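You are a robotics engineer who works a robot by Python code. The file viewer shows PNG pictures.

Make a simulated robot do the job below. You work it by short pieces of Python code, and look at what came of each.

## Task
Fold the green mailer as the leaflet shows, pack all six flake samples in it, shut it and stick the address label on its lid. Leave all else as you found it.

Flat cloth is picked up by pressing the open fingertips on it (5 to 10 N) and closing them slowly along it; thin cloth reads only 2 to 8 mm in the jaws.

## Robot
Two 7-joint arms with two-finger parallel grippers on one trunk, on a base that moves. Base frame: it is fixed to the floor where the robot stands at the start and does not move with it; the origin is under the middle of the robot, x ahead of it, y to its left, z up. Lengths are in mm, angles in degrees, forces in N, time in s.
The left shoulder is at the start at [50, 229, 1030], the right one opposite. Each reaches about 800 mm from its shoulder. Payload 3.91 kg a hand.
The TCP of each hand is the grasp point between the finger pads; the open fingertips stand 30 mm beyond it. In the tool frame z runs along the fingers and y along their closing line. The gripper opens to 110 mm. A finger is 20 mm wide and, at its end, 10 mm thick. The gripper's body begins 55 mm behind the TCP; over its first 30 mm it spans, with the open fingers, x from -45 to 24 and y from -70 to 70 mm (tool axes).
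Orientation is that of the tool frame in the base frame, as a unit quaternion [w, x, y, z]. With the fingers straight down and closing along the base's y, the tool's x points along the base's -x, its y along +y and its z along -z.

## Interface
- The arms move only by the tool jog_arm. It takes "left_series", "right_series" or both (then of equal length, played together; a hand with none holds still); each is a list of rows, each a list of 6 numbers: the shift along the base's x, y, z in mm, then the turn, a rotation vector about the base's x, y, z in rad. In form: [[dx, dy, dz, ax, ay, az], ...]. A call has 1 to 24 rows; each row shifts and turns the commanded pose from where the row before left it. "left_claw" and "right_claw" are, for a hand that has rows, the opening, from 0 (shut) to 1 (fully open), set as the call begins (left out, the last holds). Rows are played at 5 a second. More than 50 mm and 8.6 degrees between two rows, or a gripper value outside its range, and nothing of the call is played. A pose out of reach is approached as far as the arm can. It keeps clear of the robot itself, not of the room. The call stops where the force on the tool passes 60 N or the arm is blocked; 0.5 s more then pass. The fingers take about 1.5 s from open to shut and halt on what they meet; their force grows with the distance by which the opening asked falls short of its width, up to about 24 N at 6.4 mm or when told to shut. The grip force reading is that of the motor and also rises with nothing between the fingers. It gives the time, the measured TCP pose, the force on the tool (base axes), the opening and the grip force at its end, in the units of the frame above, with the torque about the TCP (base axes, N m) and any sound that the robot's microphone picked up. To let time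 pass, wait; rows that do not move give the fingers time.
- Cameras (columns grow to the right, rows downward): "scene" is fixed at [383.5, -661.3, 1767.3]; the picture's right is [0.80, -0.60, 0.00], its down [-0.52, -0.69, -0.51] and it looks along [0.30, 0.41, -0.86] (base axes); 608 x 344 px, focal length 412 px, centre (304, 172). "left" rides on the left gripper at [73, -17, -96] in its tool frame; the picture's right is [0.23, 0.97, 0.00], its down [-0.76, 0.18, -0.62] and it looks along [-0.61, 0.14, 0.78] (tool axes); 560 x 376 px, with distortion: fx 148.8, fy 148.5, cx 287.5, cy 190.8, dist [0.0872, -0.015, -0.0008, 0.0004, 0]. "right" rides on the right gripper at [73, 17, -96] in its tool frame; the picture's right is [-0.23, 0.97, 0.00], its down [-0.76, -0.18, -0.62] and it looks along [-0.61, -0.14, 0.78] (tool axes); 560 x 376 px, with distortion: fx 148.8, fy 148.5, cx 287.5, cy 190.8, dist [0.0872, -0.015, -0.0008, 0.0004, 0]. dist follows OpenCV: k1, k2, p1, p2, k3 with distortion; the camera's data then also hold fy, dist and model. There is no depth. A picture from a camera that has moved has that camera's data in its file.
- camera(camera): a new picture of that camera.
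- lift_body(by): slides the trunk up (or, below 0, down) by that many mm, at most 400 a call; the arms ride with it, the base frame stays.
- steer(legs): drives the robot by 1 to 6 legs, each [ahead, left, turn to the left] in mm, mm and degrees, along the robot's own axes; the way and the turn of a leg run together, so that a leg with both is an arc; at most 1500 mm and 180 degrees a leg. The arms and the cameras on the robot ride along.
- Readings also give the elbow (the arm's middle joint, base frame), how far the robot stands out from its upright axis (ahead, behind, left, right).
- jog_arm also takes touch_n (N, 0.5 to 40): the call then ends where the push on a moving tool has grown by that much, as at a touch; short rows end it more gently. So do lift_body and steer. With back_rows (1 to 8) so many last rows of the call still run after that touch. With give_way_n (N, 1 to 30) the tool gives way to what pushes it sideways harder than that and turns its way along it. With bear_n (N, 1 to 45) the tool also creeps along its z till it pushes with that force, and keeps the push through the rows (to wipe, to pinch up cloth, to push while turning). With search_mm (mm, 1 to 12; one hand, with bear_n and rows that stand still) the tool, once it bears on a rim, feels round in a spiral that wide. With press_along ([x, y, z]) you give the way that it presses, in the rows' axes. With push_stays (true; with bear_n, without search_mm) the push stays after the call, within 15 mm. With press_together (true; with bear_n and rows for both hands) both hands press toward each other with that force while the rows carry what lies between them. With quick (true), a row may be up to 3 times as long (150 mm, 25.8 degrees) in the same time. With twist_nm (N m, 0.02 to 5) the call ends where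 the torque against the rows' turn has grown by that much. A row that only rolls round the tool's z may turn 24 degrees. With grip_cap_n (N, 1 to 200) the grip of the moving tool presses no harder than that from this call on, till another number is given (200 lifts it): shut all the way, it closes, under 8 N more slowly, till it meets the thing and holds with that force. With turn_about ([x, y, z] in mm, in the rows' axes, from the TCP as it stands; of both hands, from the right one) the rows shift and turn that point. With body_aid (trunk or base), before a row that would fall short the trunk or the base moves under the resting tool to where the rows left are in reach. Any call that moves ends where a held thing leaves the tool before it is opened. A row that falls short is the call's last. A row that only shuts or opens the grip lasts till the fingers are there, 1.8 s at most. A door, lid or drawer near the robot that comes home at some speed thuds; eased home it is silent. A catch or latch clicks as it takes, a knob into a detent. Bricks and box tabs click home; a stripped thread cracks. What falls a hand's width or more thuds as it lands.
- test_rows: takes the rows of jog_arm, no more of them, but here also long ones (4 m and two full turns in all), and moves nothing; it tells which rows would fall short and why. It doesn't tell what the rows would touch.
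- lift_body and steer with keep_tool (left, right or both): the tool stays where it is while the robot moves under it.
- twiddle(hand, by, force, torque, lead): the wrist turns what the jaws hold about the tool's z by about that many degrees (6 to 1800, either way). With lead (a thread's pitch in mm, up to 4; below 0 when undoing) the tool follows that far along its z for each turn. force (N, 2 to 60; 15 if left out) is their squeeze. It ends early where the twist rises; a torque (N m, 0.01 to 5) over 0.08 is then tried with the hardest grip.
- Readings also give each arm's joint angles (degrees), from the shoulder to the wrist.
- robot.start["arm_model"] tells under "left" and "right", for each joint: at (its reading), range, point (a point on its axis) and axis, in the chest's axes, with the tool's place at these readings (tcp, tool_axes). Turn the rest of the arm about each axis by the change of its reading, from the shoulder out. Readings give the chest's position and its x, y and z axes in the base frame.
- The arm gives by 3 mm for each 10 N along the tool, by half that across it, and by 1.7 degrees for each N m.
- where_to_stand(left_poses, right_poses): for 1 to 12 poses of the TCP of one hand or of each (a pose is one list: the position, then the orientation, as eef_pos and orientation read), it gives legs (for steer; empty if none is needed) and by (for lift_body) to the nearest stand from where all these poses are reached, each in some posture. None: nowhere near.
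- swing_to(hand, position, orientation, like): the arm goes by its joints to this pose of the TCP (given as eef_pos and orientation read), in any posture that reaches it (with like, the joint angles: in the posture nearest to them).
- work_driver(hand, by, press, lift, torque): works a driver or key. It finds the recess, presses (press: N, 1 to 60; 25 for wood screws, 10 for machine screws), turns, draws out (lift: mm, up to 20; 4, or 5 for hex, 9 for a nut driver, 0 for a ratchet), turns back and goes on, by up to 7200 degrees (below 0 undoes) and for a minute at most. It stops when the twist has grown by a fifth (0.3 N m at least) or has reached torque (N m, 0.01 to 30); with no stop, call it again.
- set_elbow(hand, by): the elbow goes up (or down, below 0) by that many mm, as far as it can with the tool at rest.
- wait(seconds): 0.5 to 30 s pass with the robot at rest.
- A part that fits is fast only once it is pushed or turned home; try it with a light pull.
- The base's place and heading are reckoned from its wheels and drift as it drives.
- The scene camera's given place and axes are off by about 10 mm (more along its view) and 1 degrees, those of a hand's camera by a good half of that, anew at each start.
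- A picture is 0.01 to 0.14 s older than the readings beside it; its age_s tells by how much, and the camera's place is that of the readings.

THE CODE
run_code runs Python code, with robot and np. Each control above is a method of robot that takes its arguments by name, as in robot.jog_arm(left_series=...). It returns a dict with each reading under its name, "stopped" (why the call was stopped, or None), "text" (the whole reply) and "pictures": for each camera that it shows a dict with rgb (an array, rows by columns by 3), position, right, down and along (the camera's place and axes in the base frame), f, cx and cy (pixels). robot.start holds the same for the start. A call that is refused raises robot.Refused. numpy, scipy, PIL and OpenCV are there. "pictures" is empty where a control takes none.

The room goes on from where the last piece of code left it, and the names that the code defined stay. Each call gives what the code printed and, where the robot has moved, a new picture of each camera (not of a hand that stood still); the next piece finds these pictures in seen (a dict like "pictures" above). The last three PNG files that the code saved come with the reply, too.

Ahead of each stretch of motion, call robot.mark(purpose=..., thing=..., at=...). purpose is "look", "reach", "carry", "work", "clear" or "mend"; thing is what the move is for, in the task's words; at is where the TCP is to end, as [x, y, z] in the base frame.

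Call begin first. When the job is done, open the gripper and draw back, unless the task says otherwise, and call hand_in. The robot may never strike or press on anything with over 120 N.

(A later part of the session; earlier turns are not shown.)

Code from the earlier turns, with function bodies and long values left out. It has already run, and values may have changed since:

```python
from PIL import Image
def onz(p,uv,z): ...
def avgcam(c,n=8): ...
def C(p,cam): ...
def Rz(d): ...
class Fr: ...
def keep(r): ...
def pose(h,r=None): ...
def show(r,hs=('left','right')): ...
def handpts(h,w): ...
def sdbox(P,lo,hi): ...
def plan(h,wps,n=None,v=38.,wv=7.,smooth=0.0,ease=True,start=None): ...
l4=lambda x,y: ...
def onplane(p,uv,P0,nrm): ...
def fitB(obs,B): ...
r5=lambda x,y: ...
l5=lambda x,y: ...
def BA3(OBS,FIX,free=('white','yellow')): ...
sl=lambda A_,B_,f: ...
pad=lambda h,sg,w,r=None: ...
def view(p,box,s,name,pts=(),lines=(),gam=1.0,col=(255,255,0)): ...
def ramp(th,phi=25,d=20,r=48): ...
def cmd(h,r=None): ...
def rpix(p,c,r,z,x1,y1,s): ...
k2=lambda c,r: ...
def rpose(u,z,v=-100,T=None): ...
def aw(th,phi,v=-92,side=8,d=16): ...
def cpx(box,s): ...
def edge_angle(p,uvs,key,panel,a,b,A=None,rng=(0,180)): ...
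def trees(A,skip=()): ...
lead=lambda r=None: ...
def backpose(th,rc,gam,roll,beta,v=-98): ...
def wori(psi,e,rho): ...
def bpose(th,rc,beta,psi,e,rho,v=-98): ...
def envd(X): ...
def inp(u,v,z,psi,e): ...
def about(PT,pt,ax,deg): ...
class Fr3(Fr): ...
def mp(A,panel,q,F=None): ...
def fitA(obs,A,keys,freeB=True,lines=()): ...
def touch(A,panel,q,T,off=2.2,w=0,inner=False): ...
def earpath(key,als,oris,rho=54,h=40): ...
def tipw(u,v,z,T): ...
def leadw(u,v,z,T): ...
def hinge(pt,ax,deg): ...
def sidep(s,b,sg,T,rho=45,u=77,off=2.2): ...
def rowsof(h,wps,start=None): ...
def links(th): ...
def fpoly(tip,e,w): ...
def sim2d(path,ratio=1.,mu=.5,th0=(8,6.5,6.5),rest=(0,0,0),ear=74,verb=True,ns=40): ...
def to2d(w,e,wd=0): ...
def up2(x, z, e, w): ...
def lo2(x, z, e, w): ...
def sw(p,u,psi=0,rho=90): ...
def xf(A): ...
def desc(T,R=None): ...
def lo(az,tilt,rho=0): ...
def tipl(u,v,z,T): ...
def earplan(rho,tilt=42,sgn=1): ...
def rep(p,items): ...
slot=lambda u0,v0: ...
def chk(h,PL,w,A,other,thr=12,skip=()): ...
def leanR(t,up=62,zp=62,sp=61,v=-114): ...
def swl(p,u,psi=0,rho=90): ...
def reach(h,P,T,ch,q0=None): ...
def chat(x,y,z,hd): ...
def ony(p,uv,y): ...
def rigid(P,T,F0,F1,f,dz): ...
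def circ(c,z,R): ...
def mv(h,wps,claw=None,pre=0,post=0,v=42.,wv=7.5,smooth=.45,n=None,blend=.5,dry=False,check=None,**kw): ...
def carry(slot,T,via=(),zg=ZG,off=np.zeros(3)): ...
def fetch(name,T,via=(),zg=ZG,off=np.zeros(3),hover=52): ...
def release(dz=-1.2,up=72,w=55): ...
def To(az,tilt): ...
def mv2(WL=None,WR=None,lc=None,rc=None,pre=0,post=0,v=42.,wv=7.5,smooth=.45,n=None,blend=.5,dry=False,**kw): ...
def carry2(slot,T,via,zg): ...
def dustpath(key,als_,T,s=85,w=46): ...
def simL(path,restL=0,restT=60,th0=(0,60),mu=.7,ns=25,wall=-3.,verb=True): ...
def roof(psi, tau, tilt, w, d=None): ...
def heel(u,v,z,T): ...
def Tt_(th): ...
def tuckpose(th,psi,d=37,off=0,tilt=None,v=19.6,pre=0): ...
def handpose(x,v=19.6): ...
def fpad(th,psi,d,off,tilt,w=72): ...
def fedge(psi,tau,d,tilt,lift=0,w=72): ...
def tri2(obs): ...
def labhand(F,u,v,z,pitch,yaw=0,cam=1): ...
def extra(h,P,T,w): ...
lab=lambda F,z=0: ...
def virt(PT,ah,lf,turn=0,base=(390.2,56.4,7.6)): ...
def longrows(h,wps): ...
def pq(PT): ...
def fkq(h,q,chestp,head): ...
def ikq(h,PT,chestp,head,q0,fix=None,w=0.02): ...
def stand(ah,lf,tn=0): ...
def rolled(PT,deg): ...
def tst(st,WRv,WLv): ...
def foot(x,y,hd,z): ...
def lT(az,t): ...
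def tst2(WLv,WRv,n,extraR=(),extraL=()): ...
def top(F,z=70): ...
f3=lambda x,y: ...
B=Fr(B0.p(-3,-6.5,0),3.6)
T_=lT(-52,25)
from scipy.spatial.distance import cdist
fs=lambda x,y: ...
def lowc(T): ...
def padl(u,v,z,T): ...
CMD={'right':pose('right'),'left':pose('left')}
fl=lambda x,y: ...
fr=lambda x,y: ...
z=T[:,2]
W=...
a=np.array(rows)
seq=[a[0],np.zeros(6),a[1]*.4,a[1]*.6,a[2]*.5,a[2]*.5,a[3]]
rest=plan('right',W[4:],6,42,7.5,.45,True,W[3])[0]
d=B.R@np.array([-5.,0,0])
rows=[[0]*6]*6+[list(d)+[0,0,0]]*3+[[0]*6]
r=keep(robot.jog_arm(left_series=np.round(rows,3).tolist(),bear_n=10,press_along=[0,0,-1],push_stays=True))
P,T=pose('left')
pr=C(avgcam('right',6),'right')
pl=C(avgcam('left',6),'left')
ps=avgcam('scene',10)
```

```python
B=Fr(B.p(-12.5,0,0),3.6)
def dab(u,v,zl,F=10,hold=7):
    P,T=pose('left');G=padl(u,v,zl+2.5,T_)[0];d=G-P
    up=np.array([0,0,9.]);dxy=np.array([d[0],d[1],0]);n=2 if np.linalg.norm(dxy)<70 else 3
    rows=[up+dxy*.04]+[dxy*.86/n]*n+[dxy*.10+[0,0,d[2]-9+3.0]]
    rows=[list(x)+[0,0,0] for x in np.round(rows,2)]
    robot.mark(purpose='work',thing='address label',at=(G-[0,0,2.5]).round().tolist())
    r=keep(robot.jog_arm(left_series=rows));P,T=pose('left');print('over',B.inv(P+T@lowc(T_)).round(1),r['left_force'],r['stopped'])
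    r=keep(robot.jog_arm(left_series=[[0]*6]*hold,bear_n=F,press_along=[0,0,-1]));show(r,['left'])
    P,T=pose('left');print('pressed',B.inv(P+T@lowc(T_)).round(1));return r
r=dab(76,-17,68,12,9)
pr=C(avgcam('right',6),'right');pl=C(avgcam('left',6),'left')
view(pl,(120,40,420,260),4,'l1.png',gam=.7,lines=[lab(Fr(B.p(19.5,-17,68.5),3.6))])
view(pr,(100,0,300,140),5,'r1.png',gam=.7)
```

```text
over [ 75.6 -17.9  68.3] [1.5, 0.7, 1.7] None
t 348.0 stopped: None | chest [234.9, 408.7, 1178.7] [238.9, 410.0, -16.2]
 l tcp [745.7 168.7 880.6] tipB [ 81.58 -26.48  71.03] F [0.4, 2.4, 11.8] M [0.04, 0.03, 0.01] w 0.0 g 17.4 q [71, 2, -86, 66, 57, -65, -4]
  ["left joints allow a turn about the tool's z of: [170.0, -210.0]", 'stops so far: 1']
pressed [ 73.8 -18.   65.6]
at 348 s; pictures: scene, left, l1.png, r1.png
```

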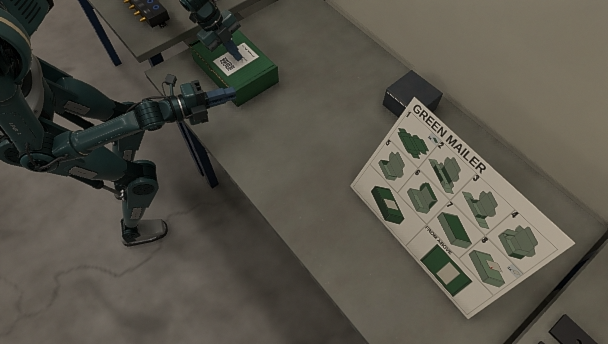

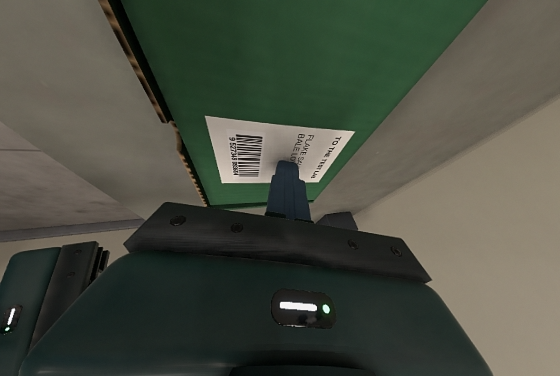

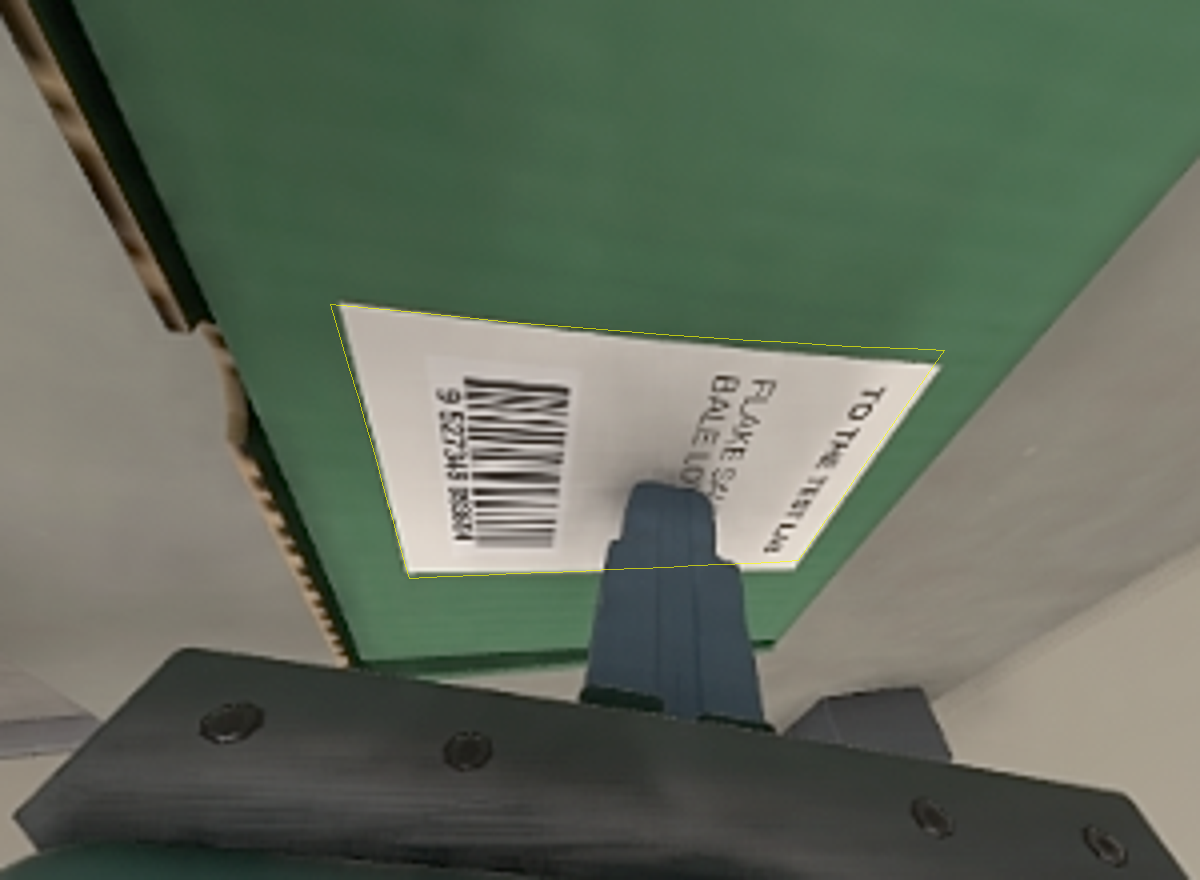

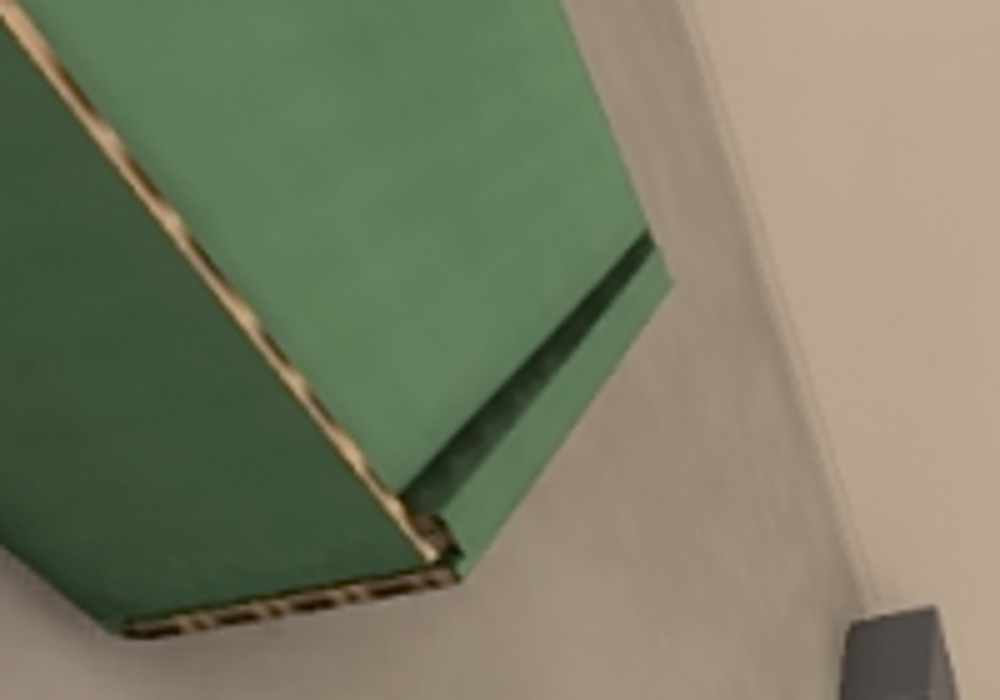

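```python
P,T=pose('left');G=padl(34,-17,68,T_)[0];d=G-P;dxy=np.array([d[0],d[1],0])
rows=[np.array([0,0,12.]),dxy*.45,dxy*.45,dxy*.10+[0,0,-5]]
robot.mark(purpose='work',thing='address label',at=(G-[0,0,3]).round().tolist())
r=keep(robot.jog_arm(left_series=[list(x)+[0,0,0] for x in np.round(rows,2)]));P,T=pose('left');print('over',B.inv(P+T@lowc(T_)).round(1),r['left_force'],r['stopped'])
r=keep(robot.jog_arm(left_series=[[0]*6]*8,bear_n=10,press_along=[0,0,-1]));show(r,['left'])
P,T=pose('left');print('pressed',B.inv(P+T@lowc(T_)).round(1))
pl0=C(avgcam('left',6),'left');pr0=C(avgcam('right',6),'right')
d=B.R@np.array([2.5,0,0])
r=keep(robot.jog_arm(left_series=[[0,0,1.2,0,0,0]]*2+[[0]*6]*2+[list(np.round(d,2))+[0,0,0]]*4,bear_n=1.5,press_along=[0,0,-1]));show(r,['left'])
P,T=pose('left');print('nudged',B.inv(P+T@lowc(T_)).round(1))
pr=C(avgcam('right',6),'right');pl=C(avgcam('left',6),'left')
view(pl0,(160,40,460,260),4,'l0.png',gam=.7,lines=[lab(Fr(B.p(19.5,-17,68.5),3.6))])
view(pl,(160,40,460,260),4,'l1.png',gam=.7,lines=[lab(Fr(B.p(19.5,-17,68.5),3.6))])
view(pr,(100,0,300,140),5,'r1.png',gam=.7)
```

```text
over [ 35.7 -14.7  66.2] [0.2, -0.2, 1.0] None
t 350.9 stopped: None | chest [235.4, 408.4, 1179.7] [238.9, 410.1, -16.2]
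 l tcp [708.2 168.6 879.4] tipB [ 44.11 -24.27  69.84] F [0.3, 2.6, 10.2] M [0.09, 0.0, 0.01] w 0.0 g 17.1 q [70, 3, -87, 75, 53, -68, 3]
  ["left joints allow a turn about the tool's z of: [180.0, -210.0]", 'stops so far: 1']
pressed [ 36.3 -15.8  64.4]
t 353.0 stopped: None | chest [235.9, 407.9, 1179.7] [238.9, 410.0, -16.2]
 l tcp [716.9 168.7 881.5] tipB [ 52.69 -24.66  71.89] F [-0.6, 0.7, 2.0] M [-0.02, -0.02, -0.02] w 0.0 g 16.7 q [70, 3, -86, 73, 54, -68, 1]
  ["left joints allow a turn about the tool's z of: [180.0, -210.0]", 'stops so far: 1']
nudged [ 44.8 -16.2  66.5]
at 353 s; pictures: scene, left, l0.png, l1.png, r1.png
```

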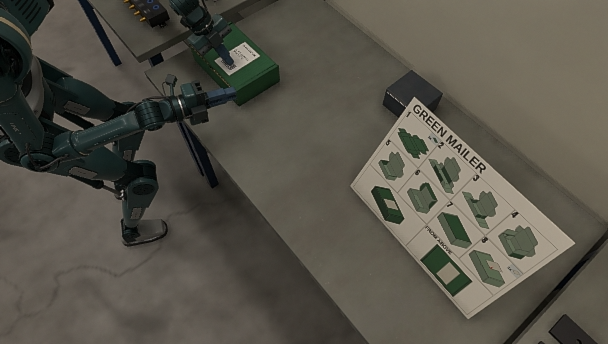

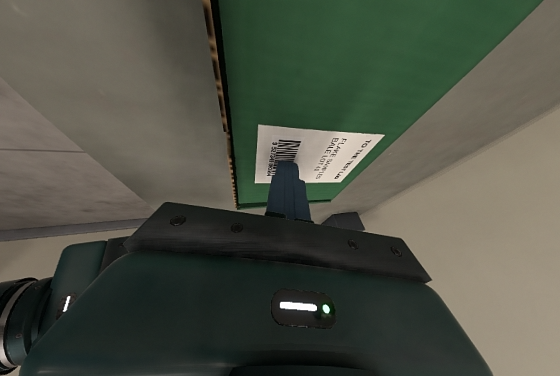

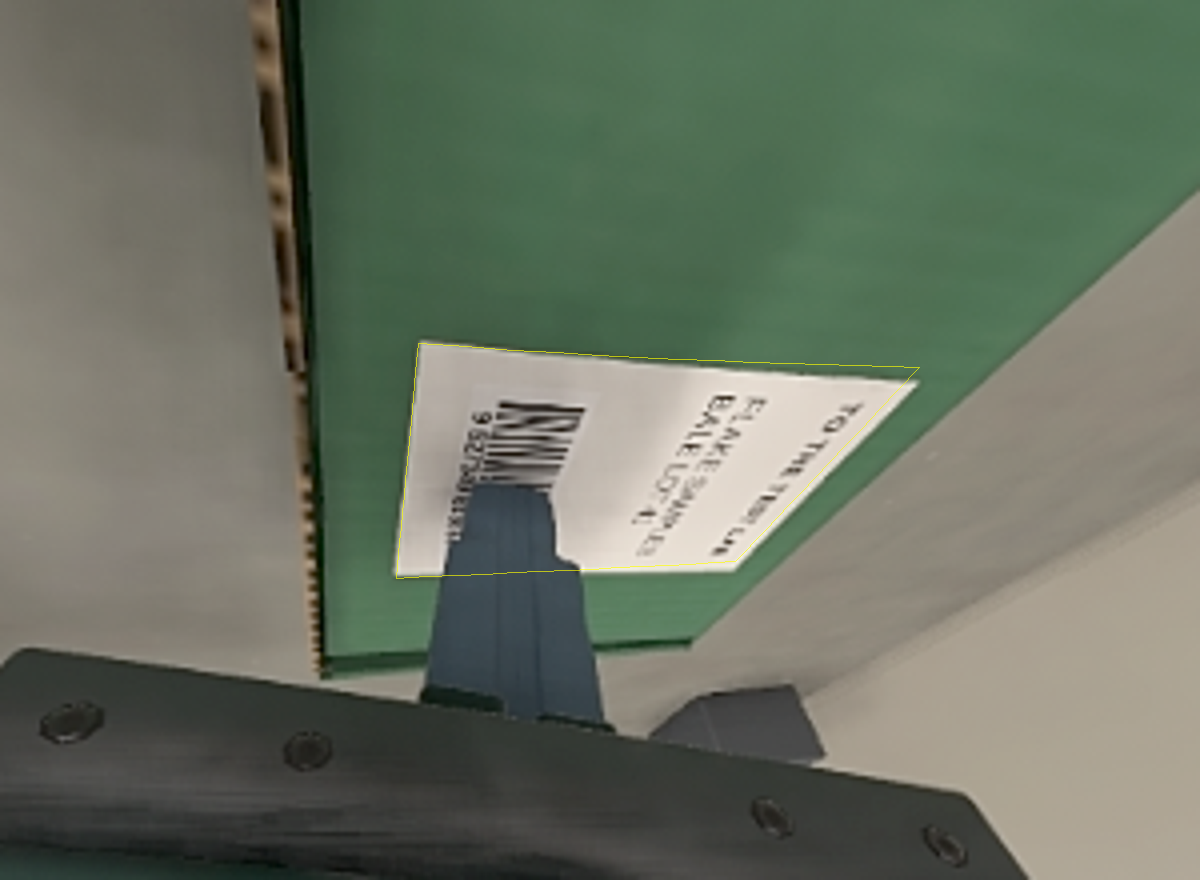

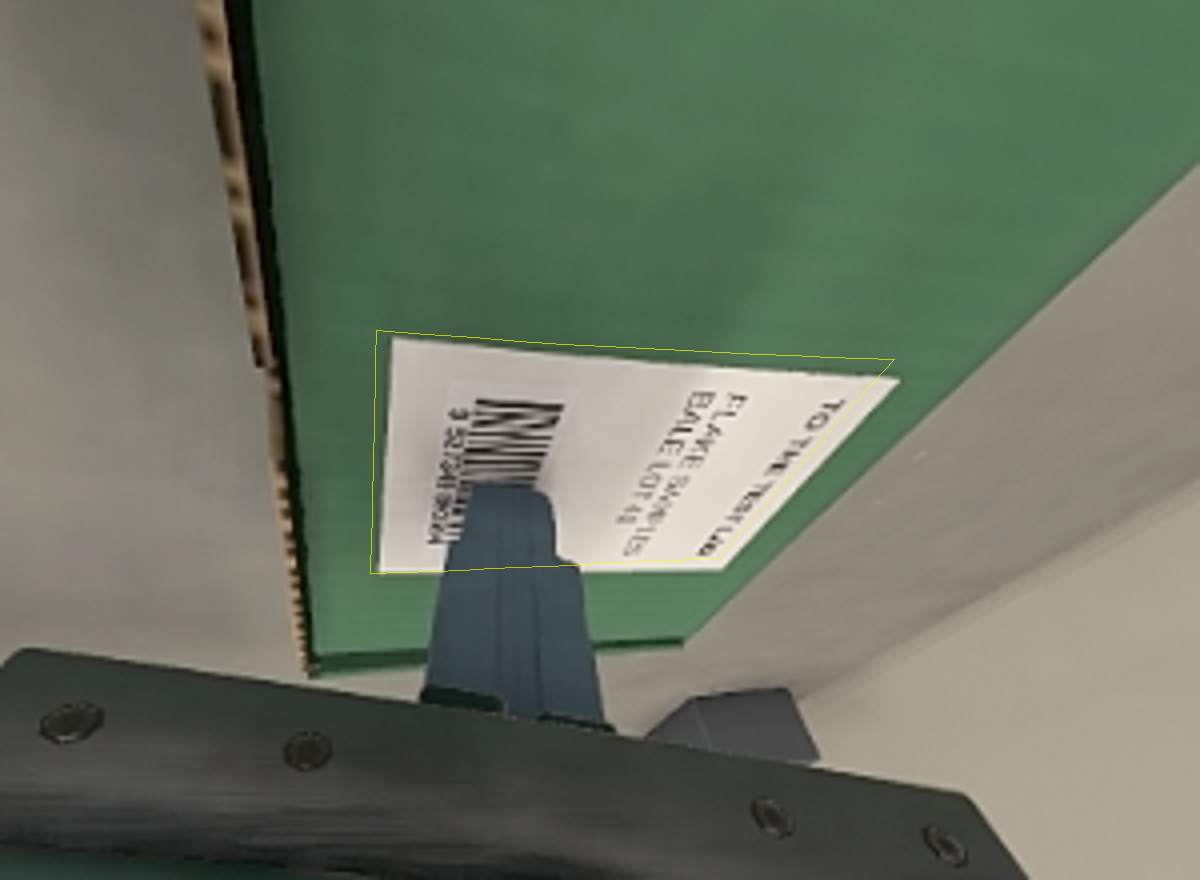

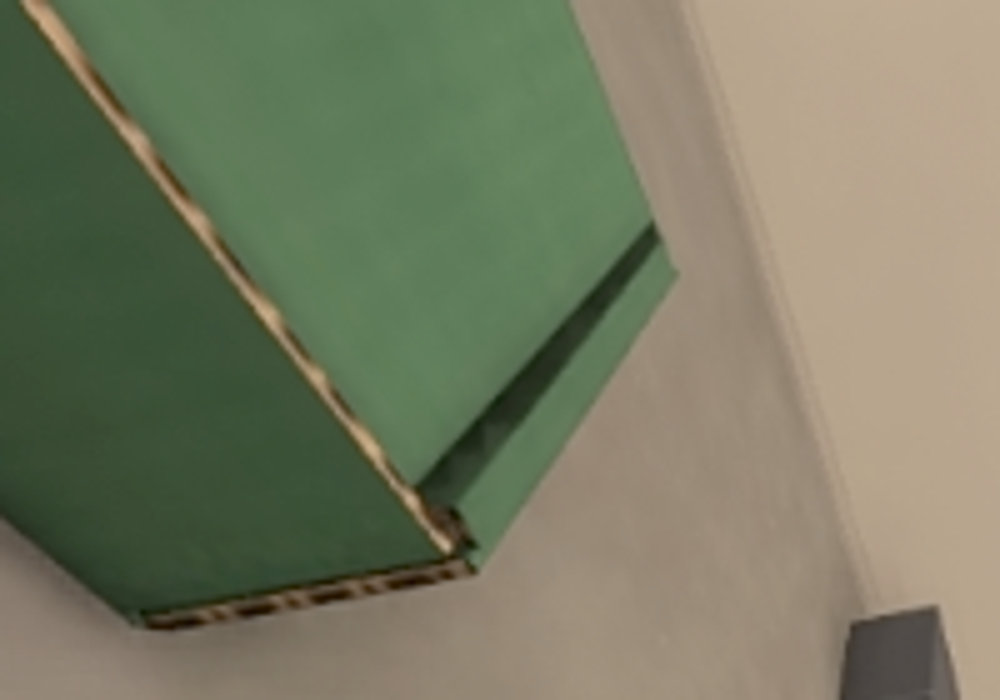

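```python
fl=lambda x,y:((x+.5)/4+160-.5,(y+.5)/4+40-.5)
for p,a,b,c in ((pl0,(423,341),(288,371),(919,382)),(pl,(393,338),(256,366),(900,381))):
    X=[B.inv(onz(p,fl(*q),782.4+z)) for q,z in ((a,66.5),(b,70),(c,69))];print(np.round(X,1).tolist(),(X[0]-X[1]).round(1),(X[2]-X[1]).round(1))
CMD={'right':pose('right'),'left':pose('left')}
P,T=pose('left');Pr,Tr=pose('right')
WL=[(P+[-1,2,22],T),(P+[-25,40,80],T),(P+[-70,90,130],T)]
WR=[(Pr+[-8,-15,10],Tr),(Pr+[-30,-50,45],Tr)]
PLs=mv2(WL,WR,n=8,dry=True)
for (Pl,Tl),(Pr_,Tr_) in zip(PLs['left'],PLs['right']):
    XL=np.vstack([Pl+v@Tl.T for v in handpts('left',80).values()]);XR=np.vstack([Pr_+v@Tr_.T for v in handpts('right',80).values()])
    bx=lambda X:sdbox(B.inv(X),[-2,-123,0],[157,126,69]).min()
    print(round(cdist(XL,XR).min()),round(bx(XL)),round(bx(XR)),round(XR[:,2].min()-780))
```

```text
[[20.9, 19.6, 66.5], [-2.4, 14.3, 70.0], [136.2, 17.2, 69.0]] [23.3  5.3 -3.5] [138.6   2.9  -1. ]
[[22.9, 17.8, 66.5], [-0.5, 12.8, 70.0], [139.5, 15.4, 69.0]] [23.3  5.1 -3.5] [140.    2.6  -1. ]
8 every row is in reach
80 -12 50 80
84 -2 55 83
95 20 65 89
107 41 75 95
120 62 85 102
136 81 95 108
152 100 105 115
167 118 116 122
175 128 121 125
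at 353 s; pictures: scene
```

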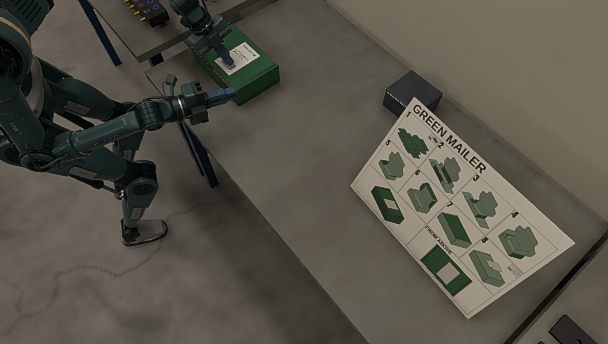

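```python
robot.mark(purpose='clear',thing='green mailer',at=WL[-1][0].round().tolist())
r=keep(robot.jog_arm(left_series=[[0,0,10,0,0,0],[-2,4,16,0,0,0]]))
CMD['left']=pose('left')
r=mv2(WL[1:],WR,lc=80,rc=80,n=6,post=1)
r=keep(robot.wait(seconds=2));show(r,['left','right'])
pr=C(avgcam('right',6),'right');pl=C(avgcam('left',8),'left');ps=avgcam('scene',12)
view(pl,(150,20,450,240),4,'l1.png',gam=.7)
view(ps,(170,0,310,130),7,'s1.png',gam=.7)
a=robot.start['pictures']['scene']['rgb']
Image.fromarray(np.vstack([a,ps['rgb']])).resize((1216,1376),Image.BICUBIC).save('cmp.png')
```

```text
t 355.7 stopped: None | chest [237.4, 408.0, 1180.3] [238.9, 410.0, -16.2]
 l tcp [ 648.8  259.  1010.6] tipB [ -9.61  69.66 201.01] F [0.1, -0.8, -0.3] M [-0.01, -0.01, 0.01] w 80.5 g 0.1 q [79, 19, -78, 110, 62, -88, 15]
 r tcp [597.1 -37.  963.2] tipB [ -58.76 -220.36  177.72] F [0.4, -0.1, 0.1] M [0.02, -0.01, -0.01] w 80.1 g 0.1 q [-12, 10, 17, 123, -140, 33, -115]
  ["left joints allow a turn about the tool's z of: [190.0, -180.0]", "right joints allow a turn about the tool's z of: [40.0, -90.0]", 'stops so far: 1']
   err left [ 1.9  0.3 -0.9]
   err right [ 0.9 -0.2  1.3]
t 357.7 stopped: None | chest [237.5, 407.9, 1180.3] [238.9, 410.0, -16.2]
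 l tcp [ 649.3  259.  1010.2] tipB [ -9.12  69.63 200.61] F [0.0, -0.2, 0.0] M [-0.02, 0.03, 0.01] w 80.5 g 0.0 q [79, 19, -78, 110, 62, -88, 15]
 r tcp [597.2 -36.9 962.9] tipB [ -58.66 -220.24  177.33] F [0.6, -0.5, -0.1] M [-0.02, 0.04, -0.01] w 80.1 g 0.0 q [-12, 10, 17, 123, -140, 33, -115]
  ['stops so far: 1']
at 358 s; pictures: scene, right, left, l1.png, s1.png, cmp.png
```

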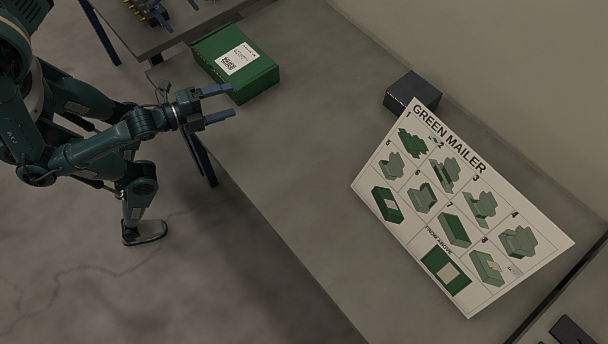

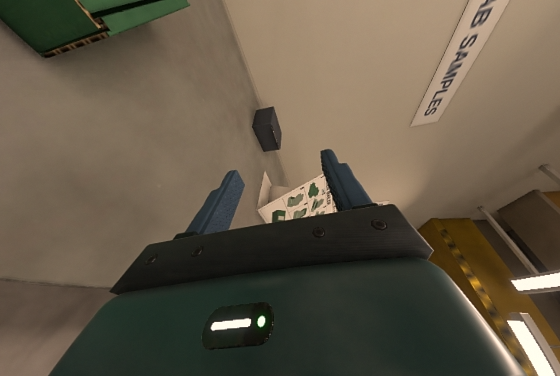

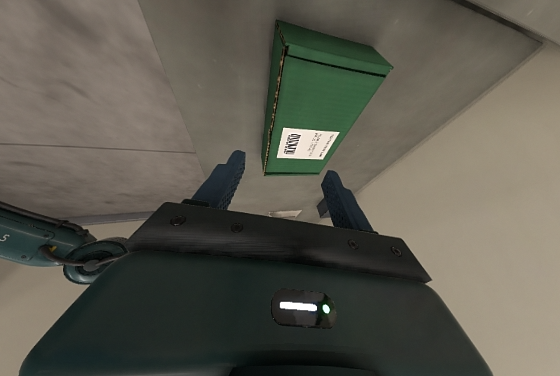

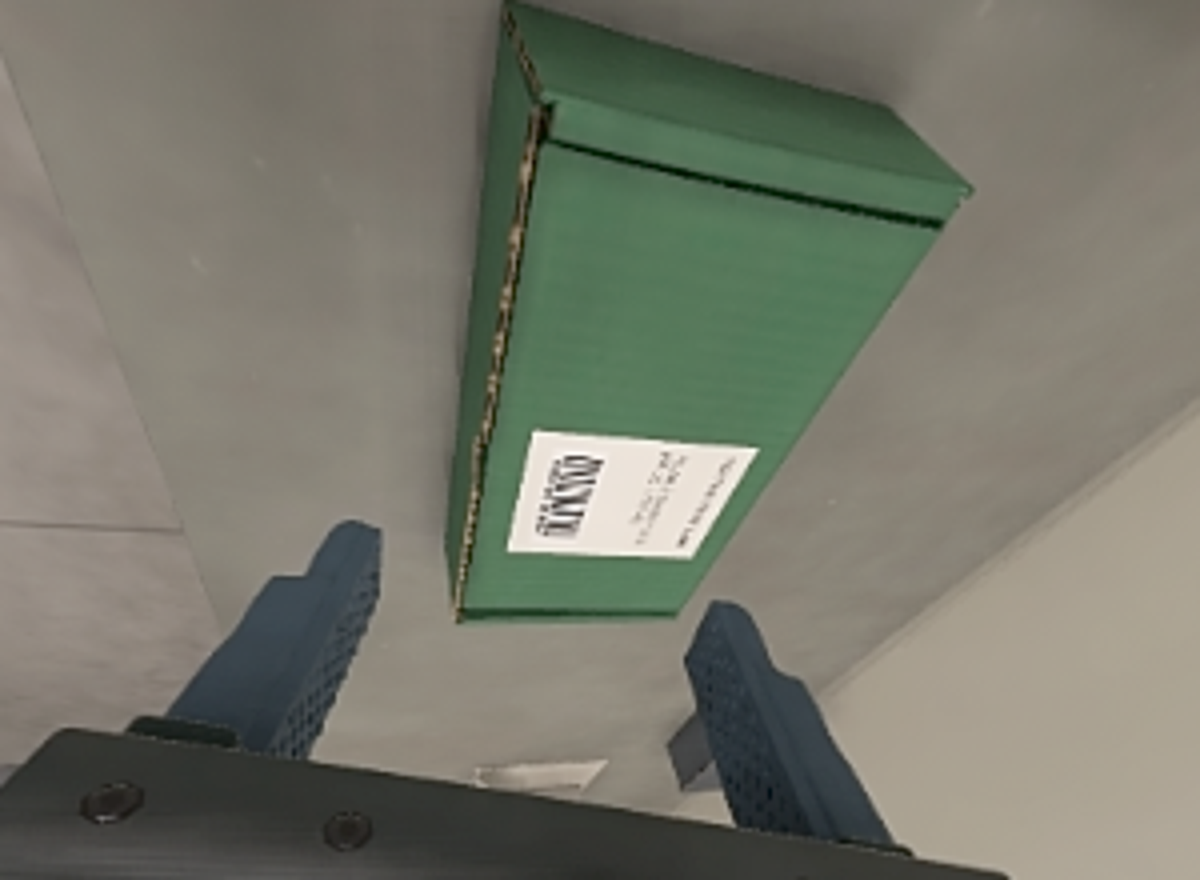

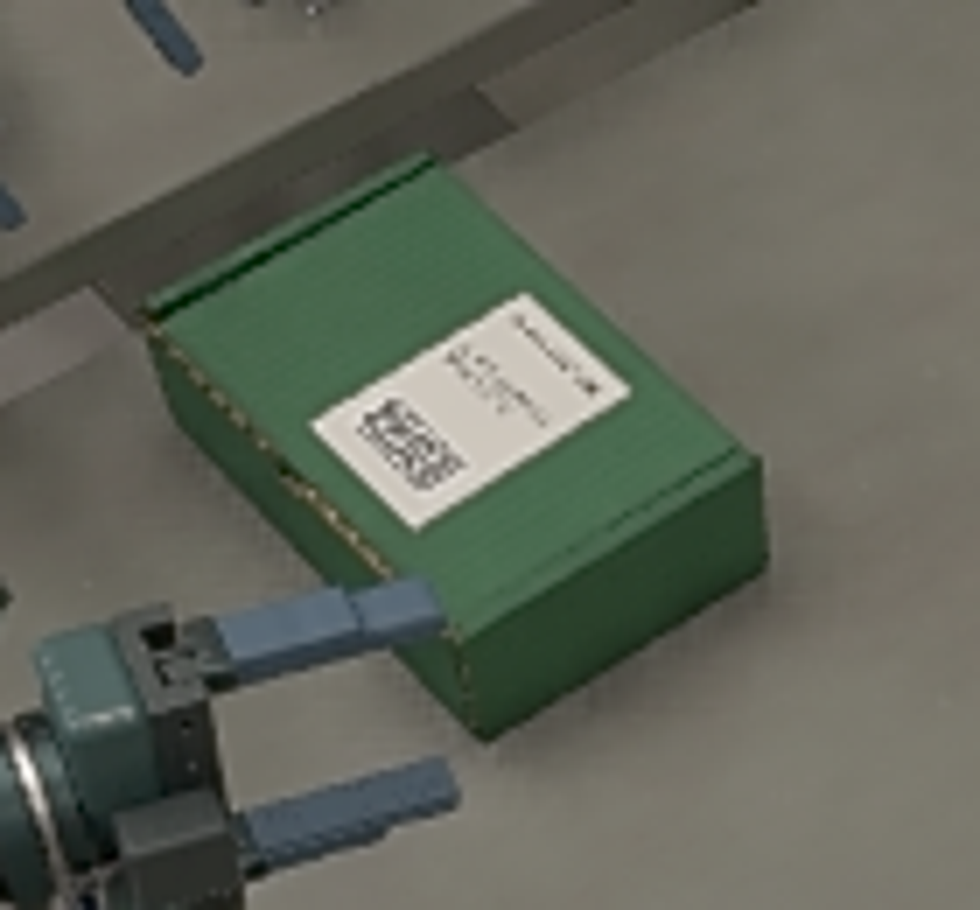

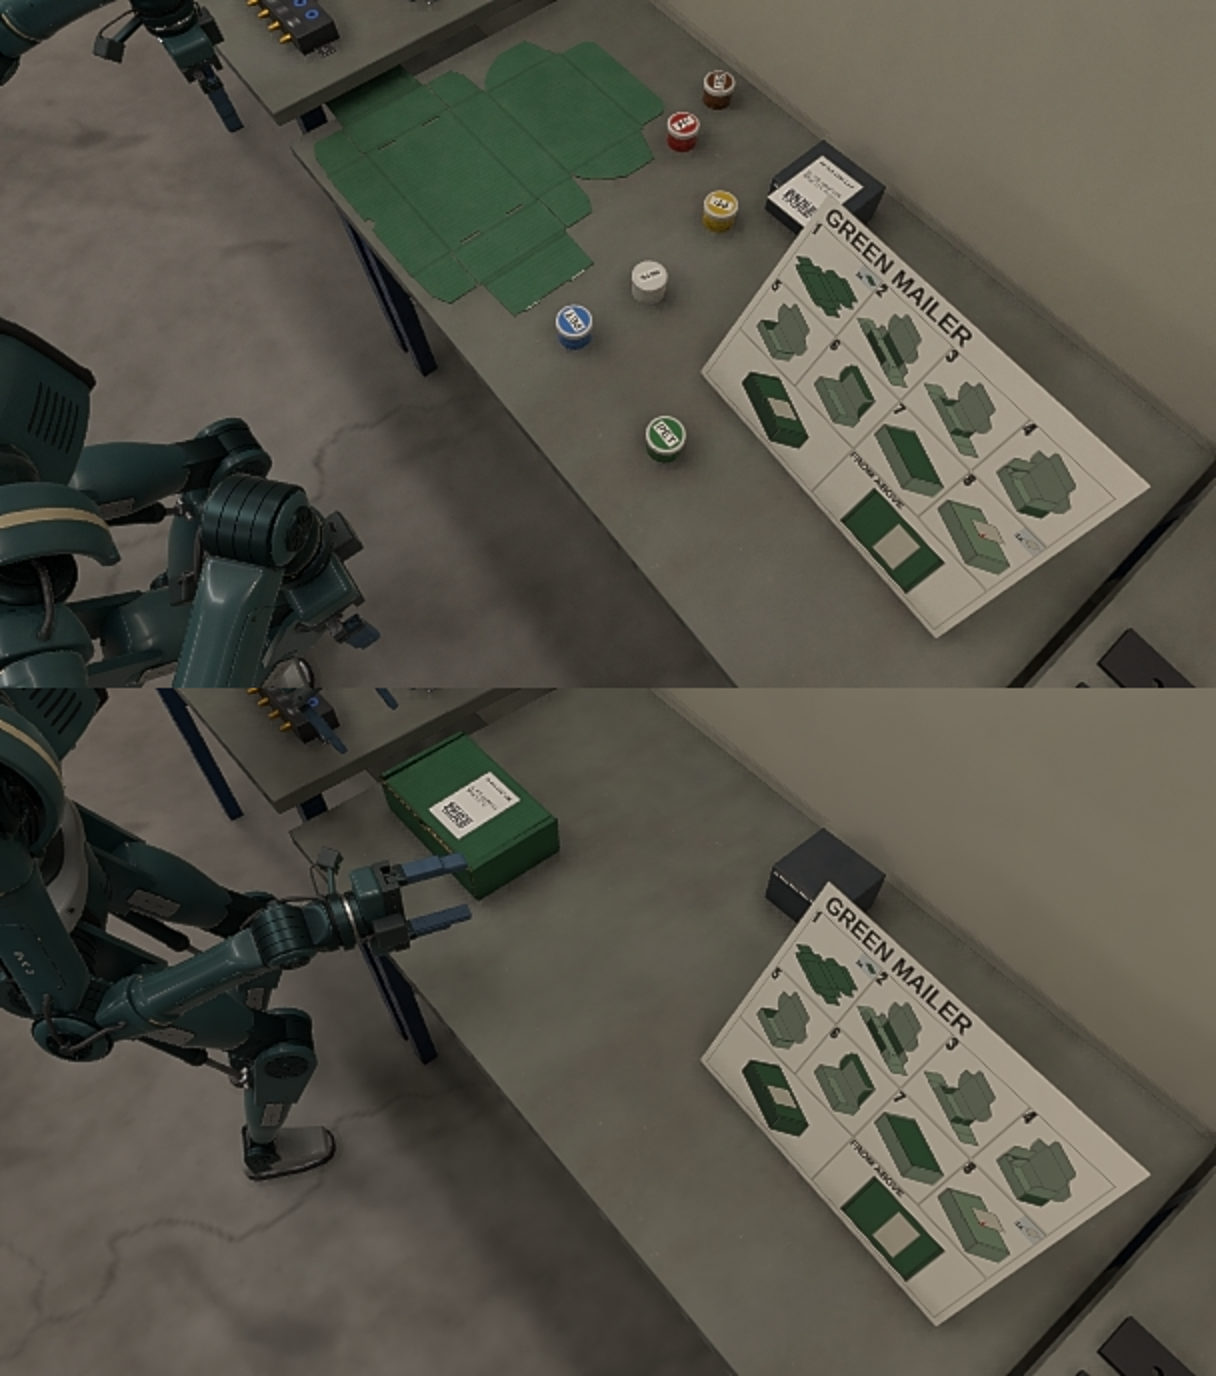

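Request:
hand_in()

```text
Handed in.
```

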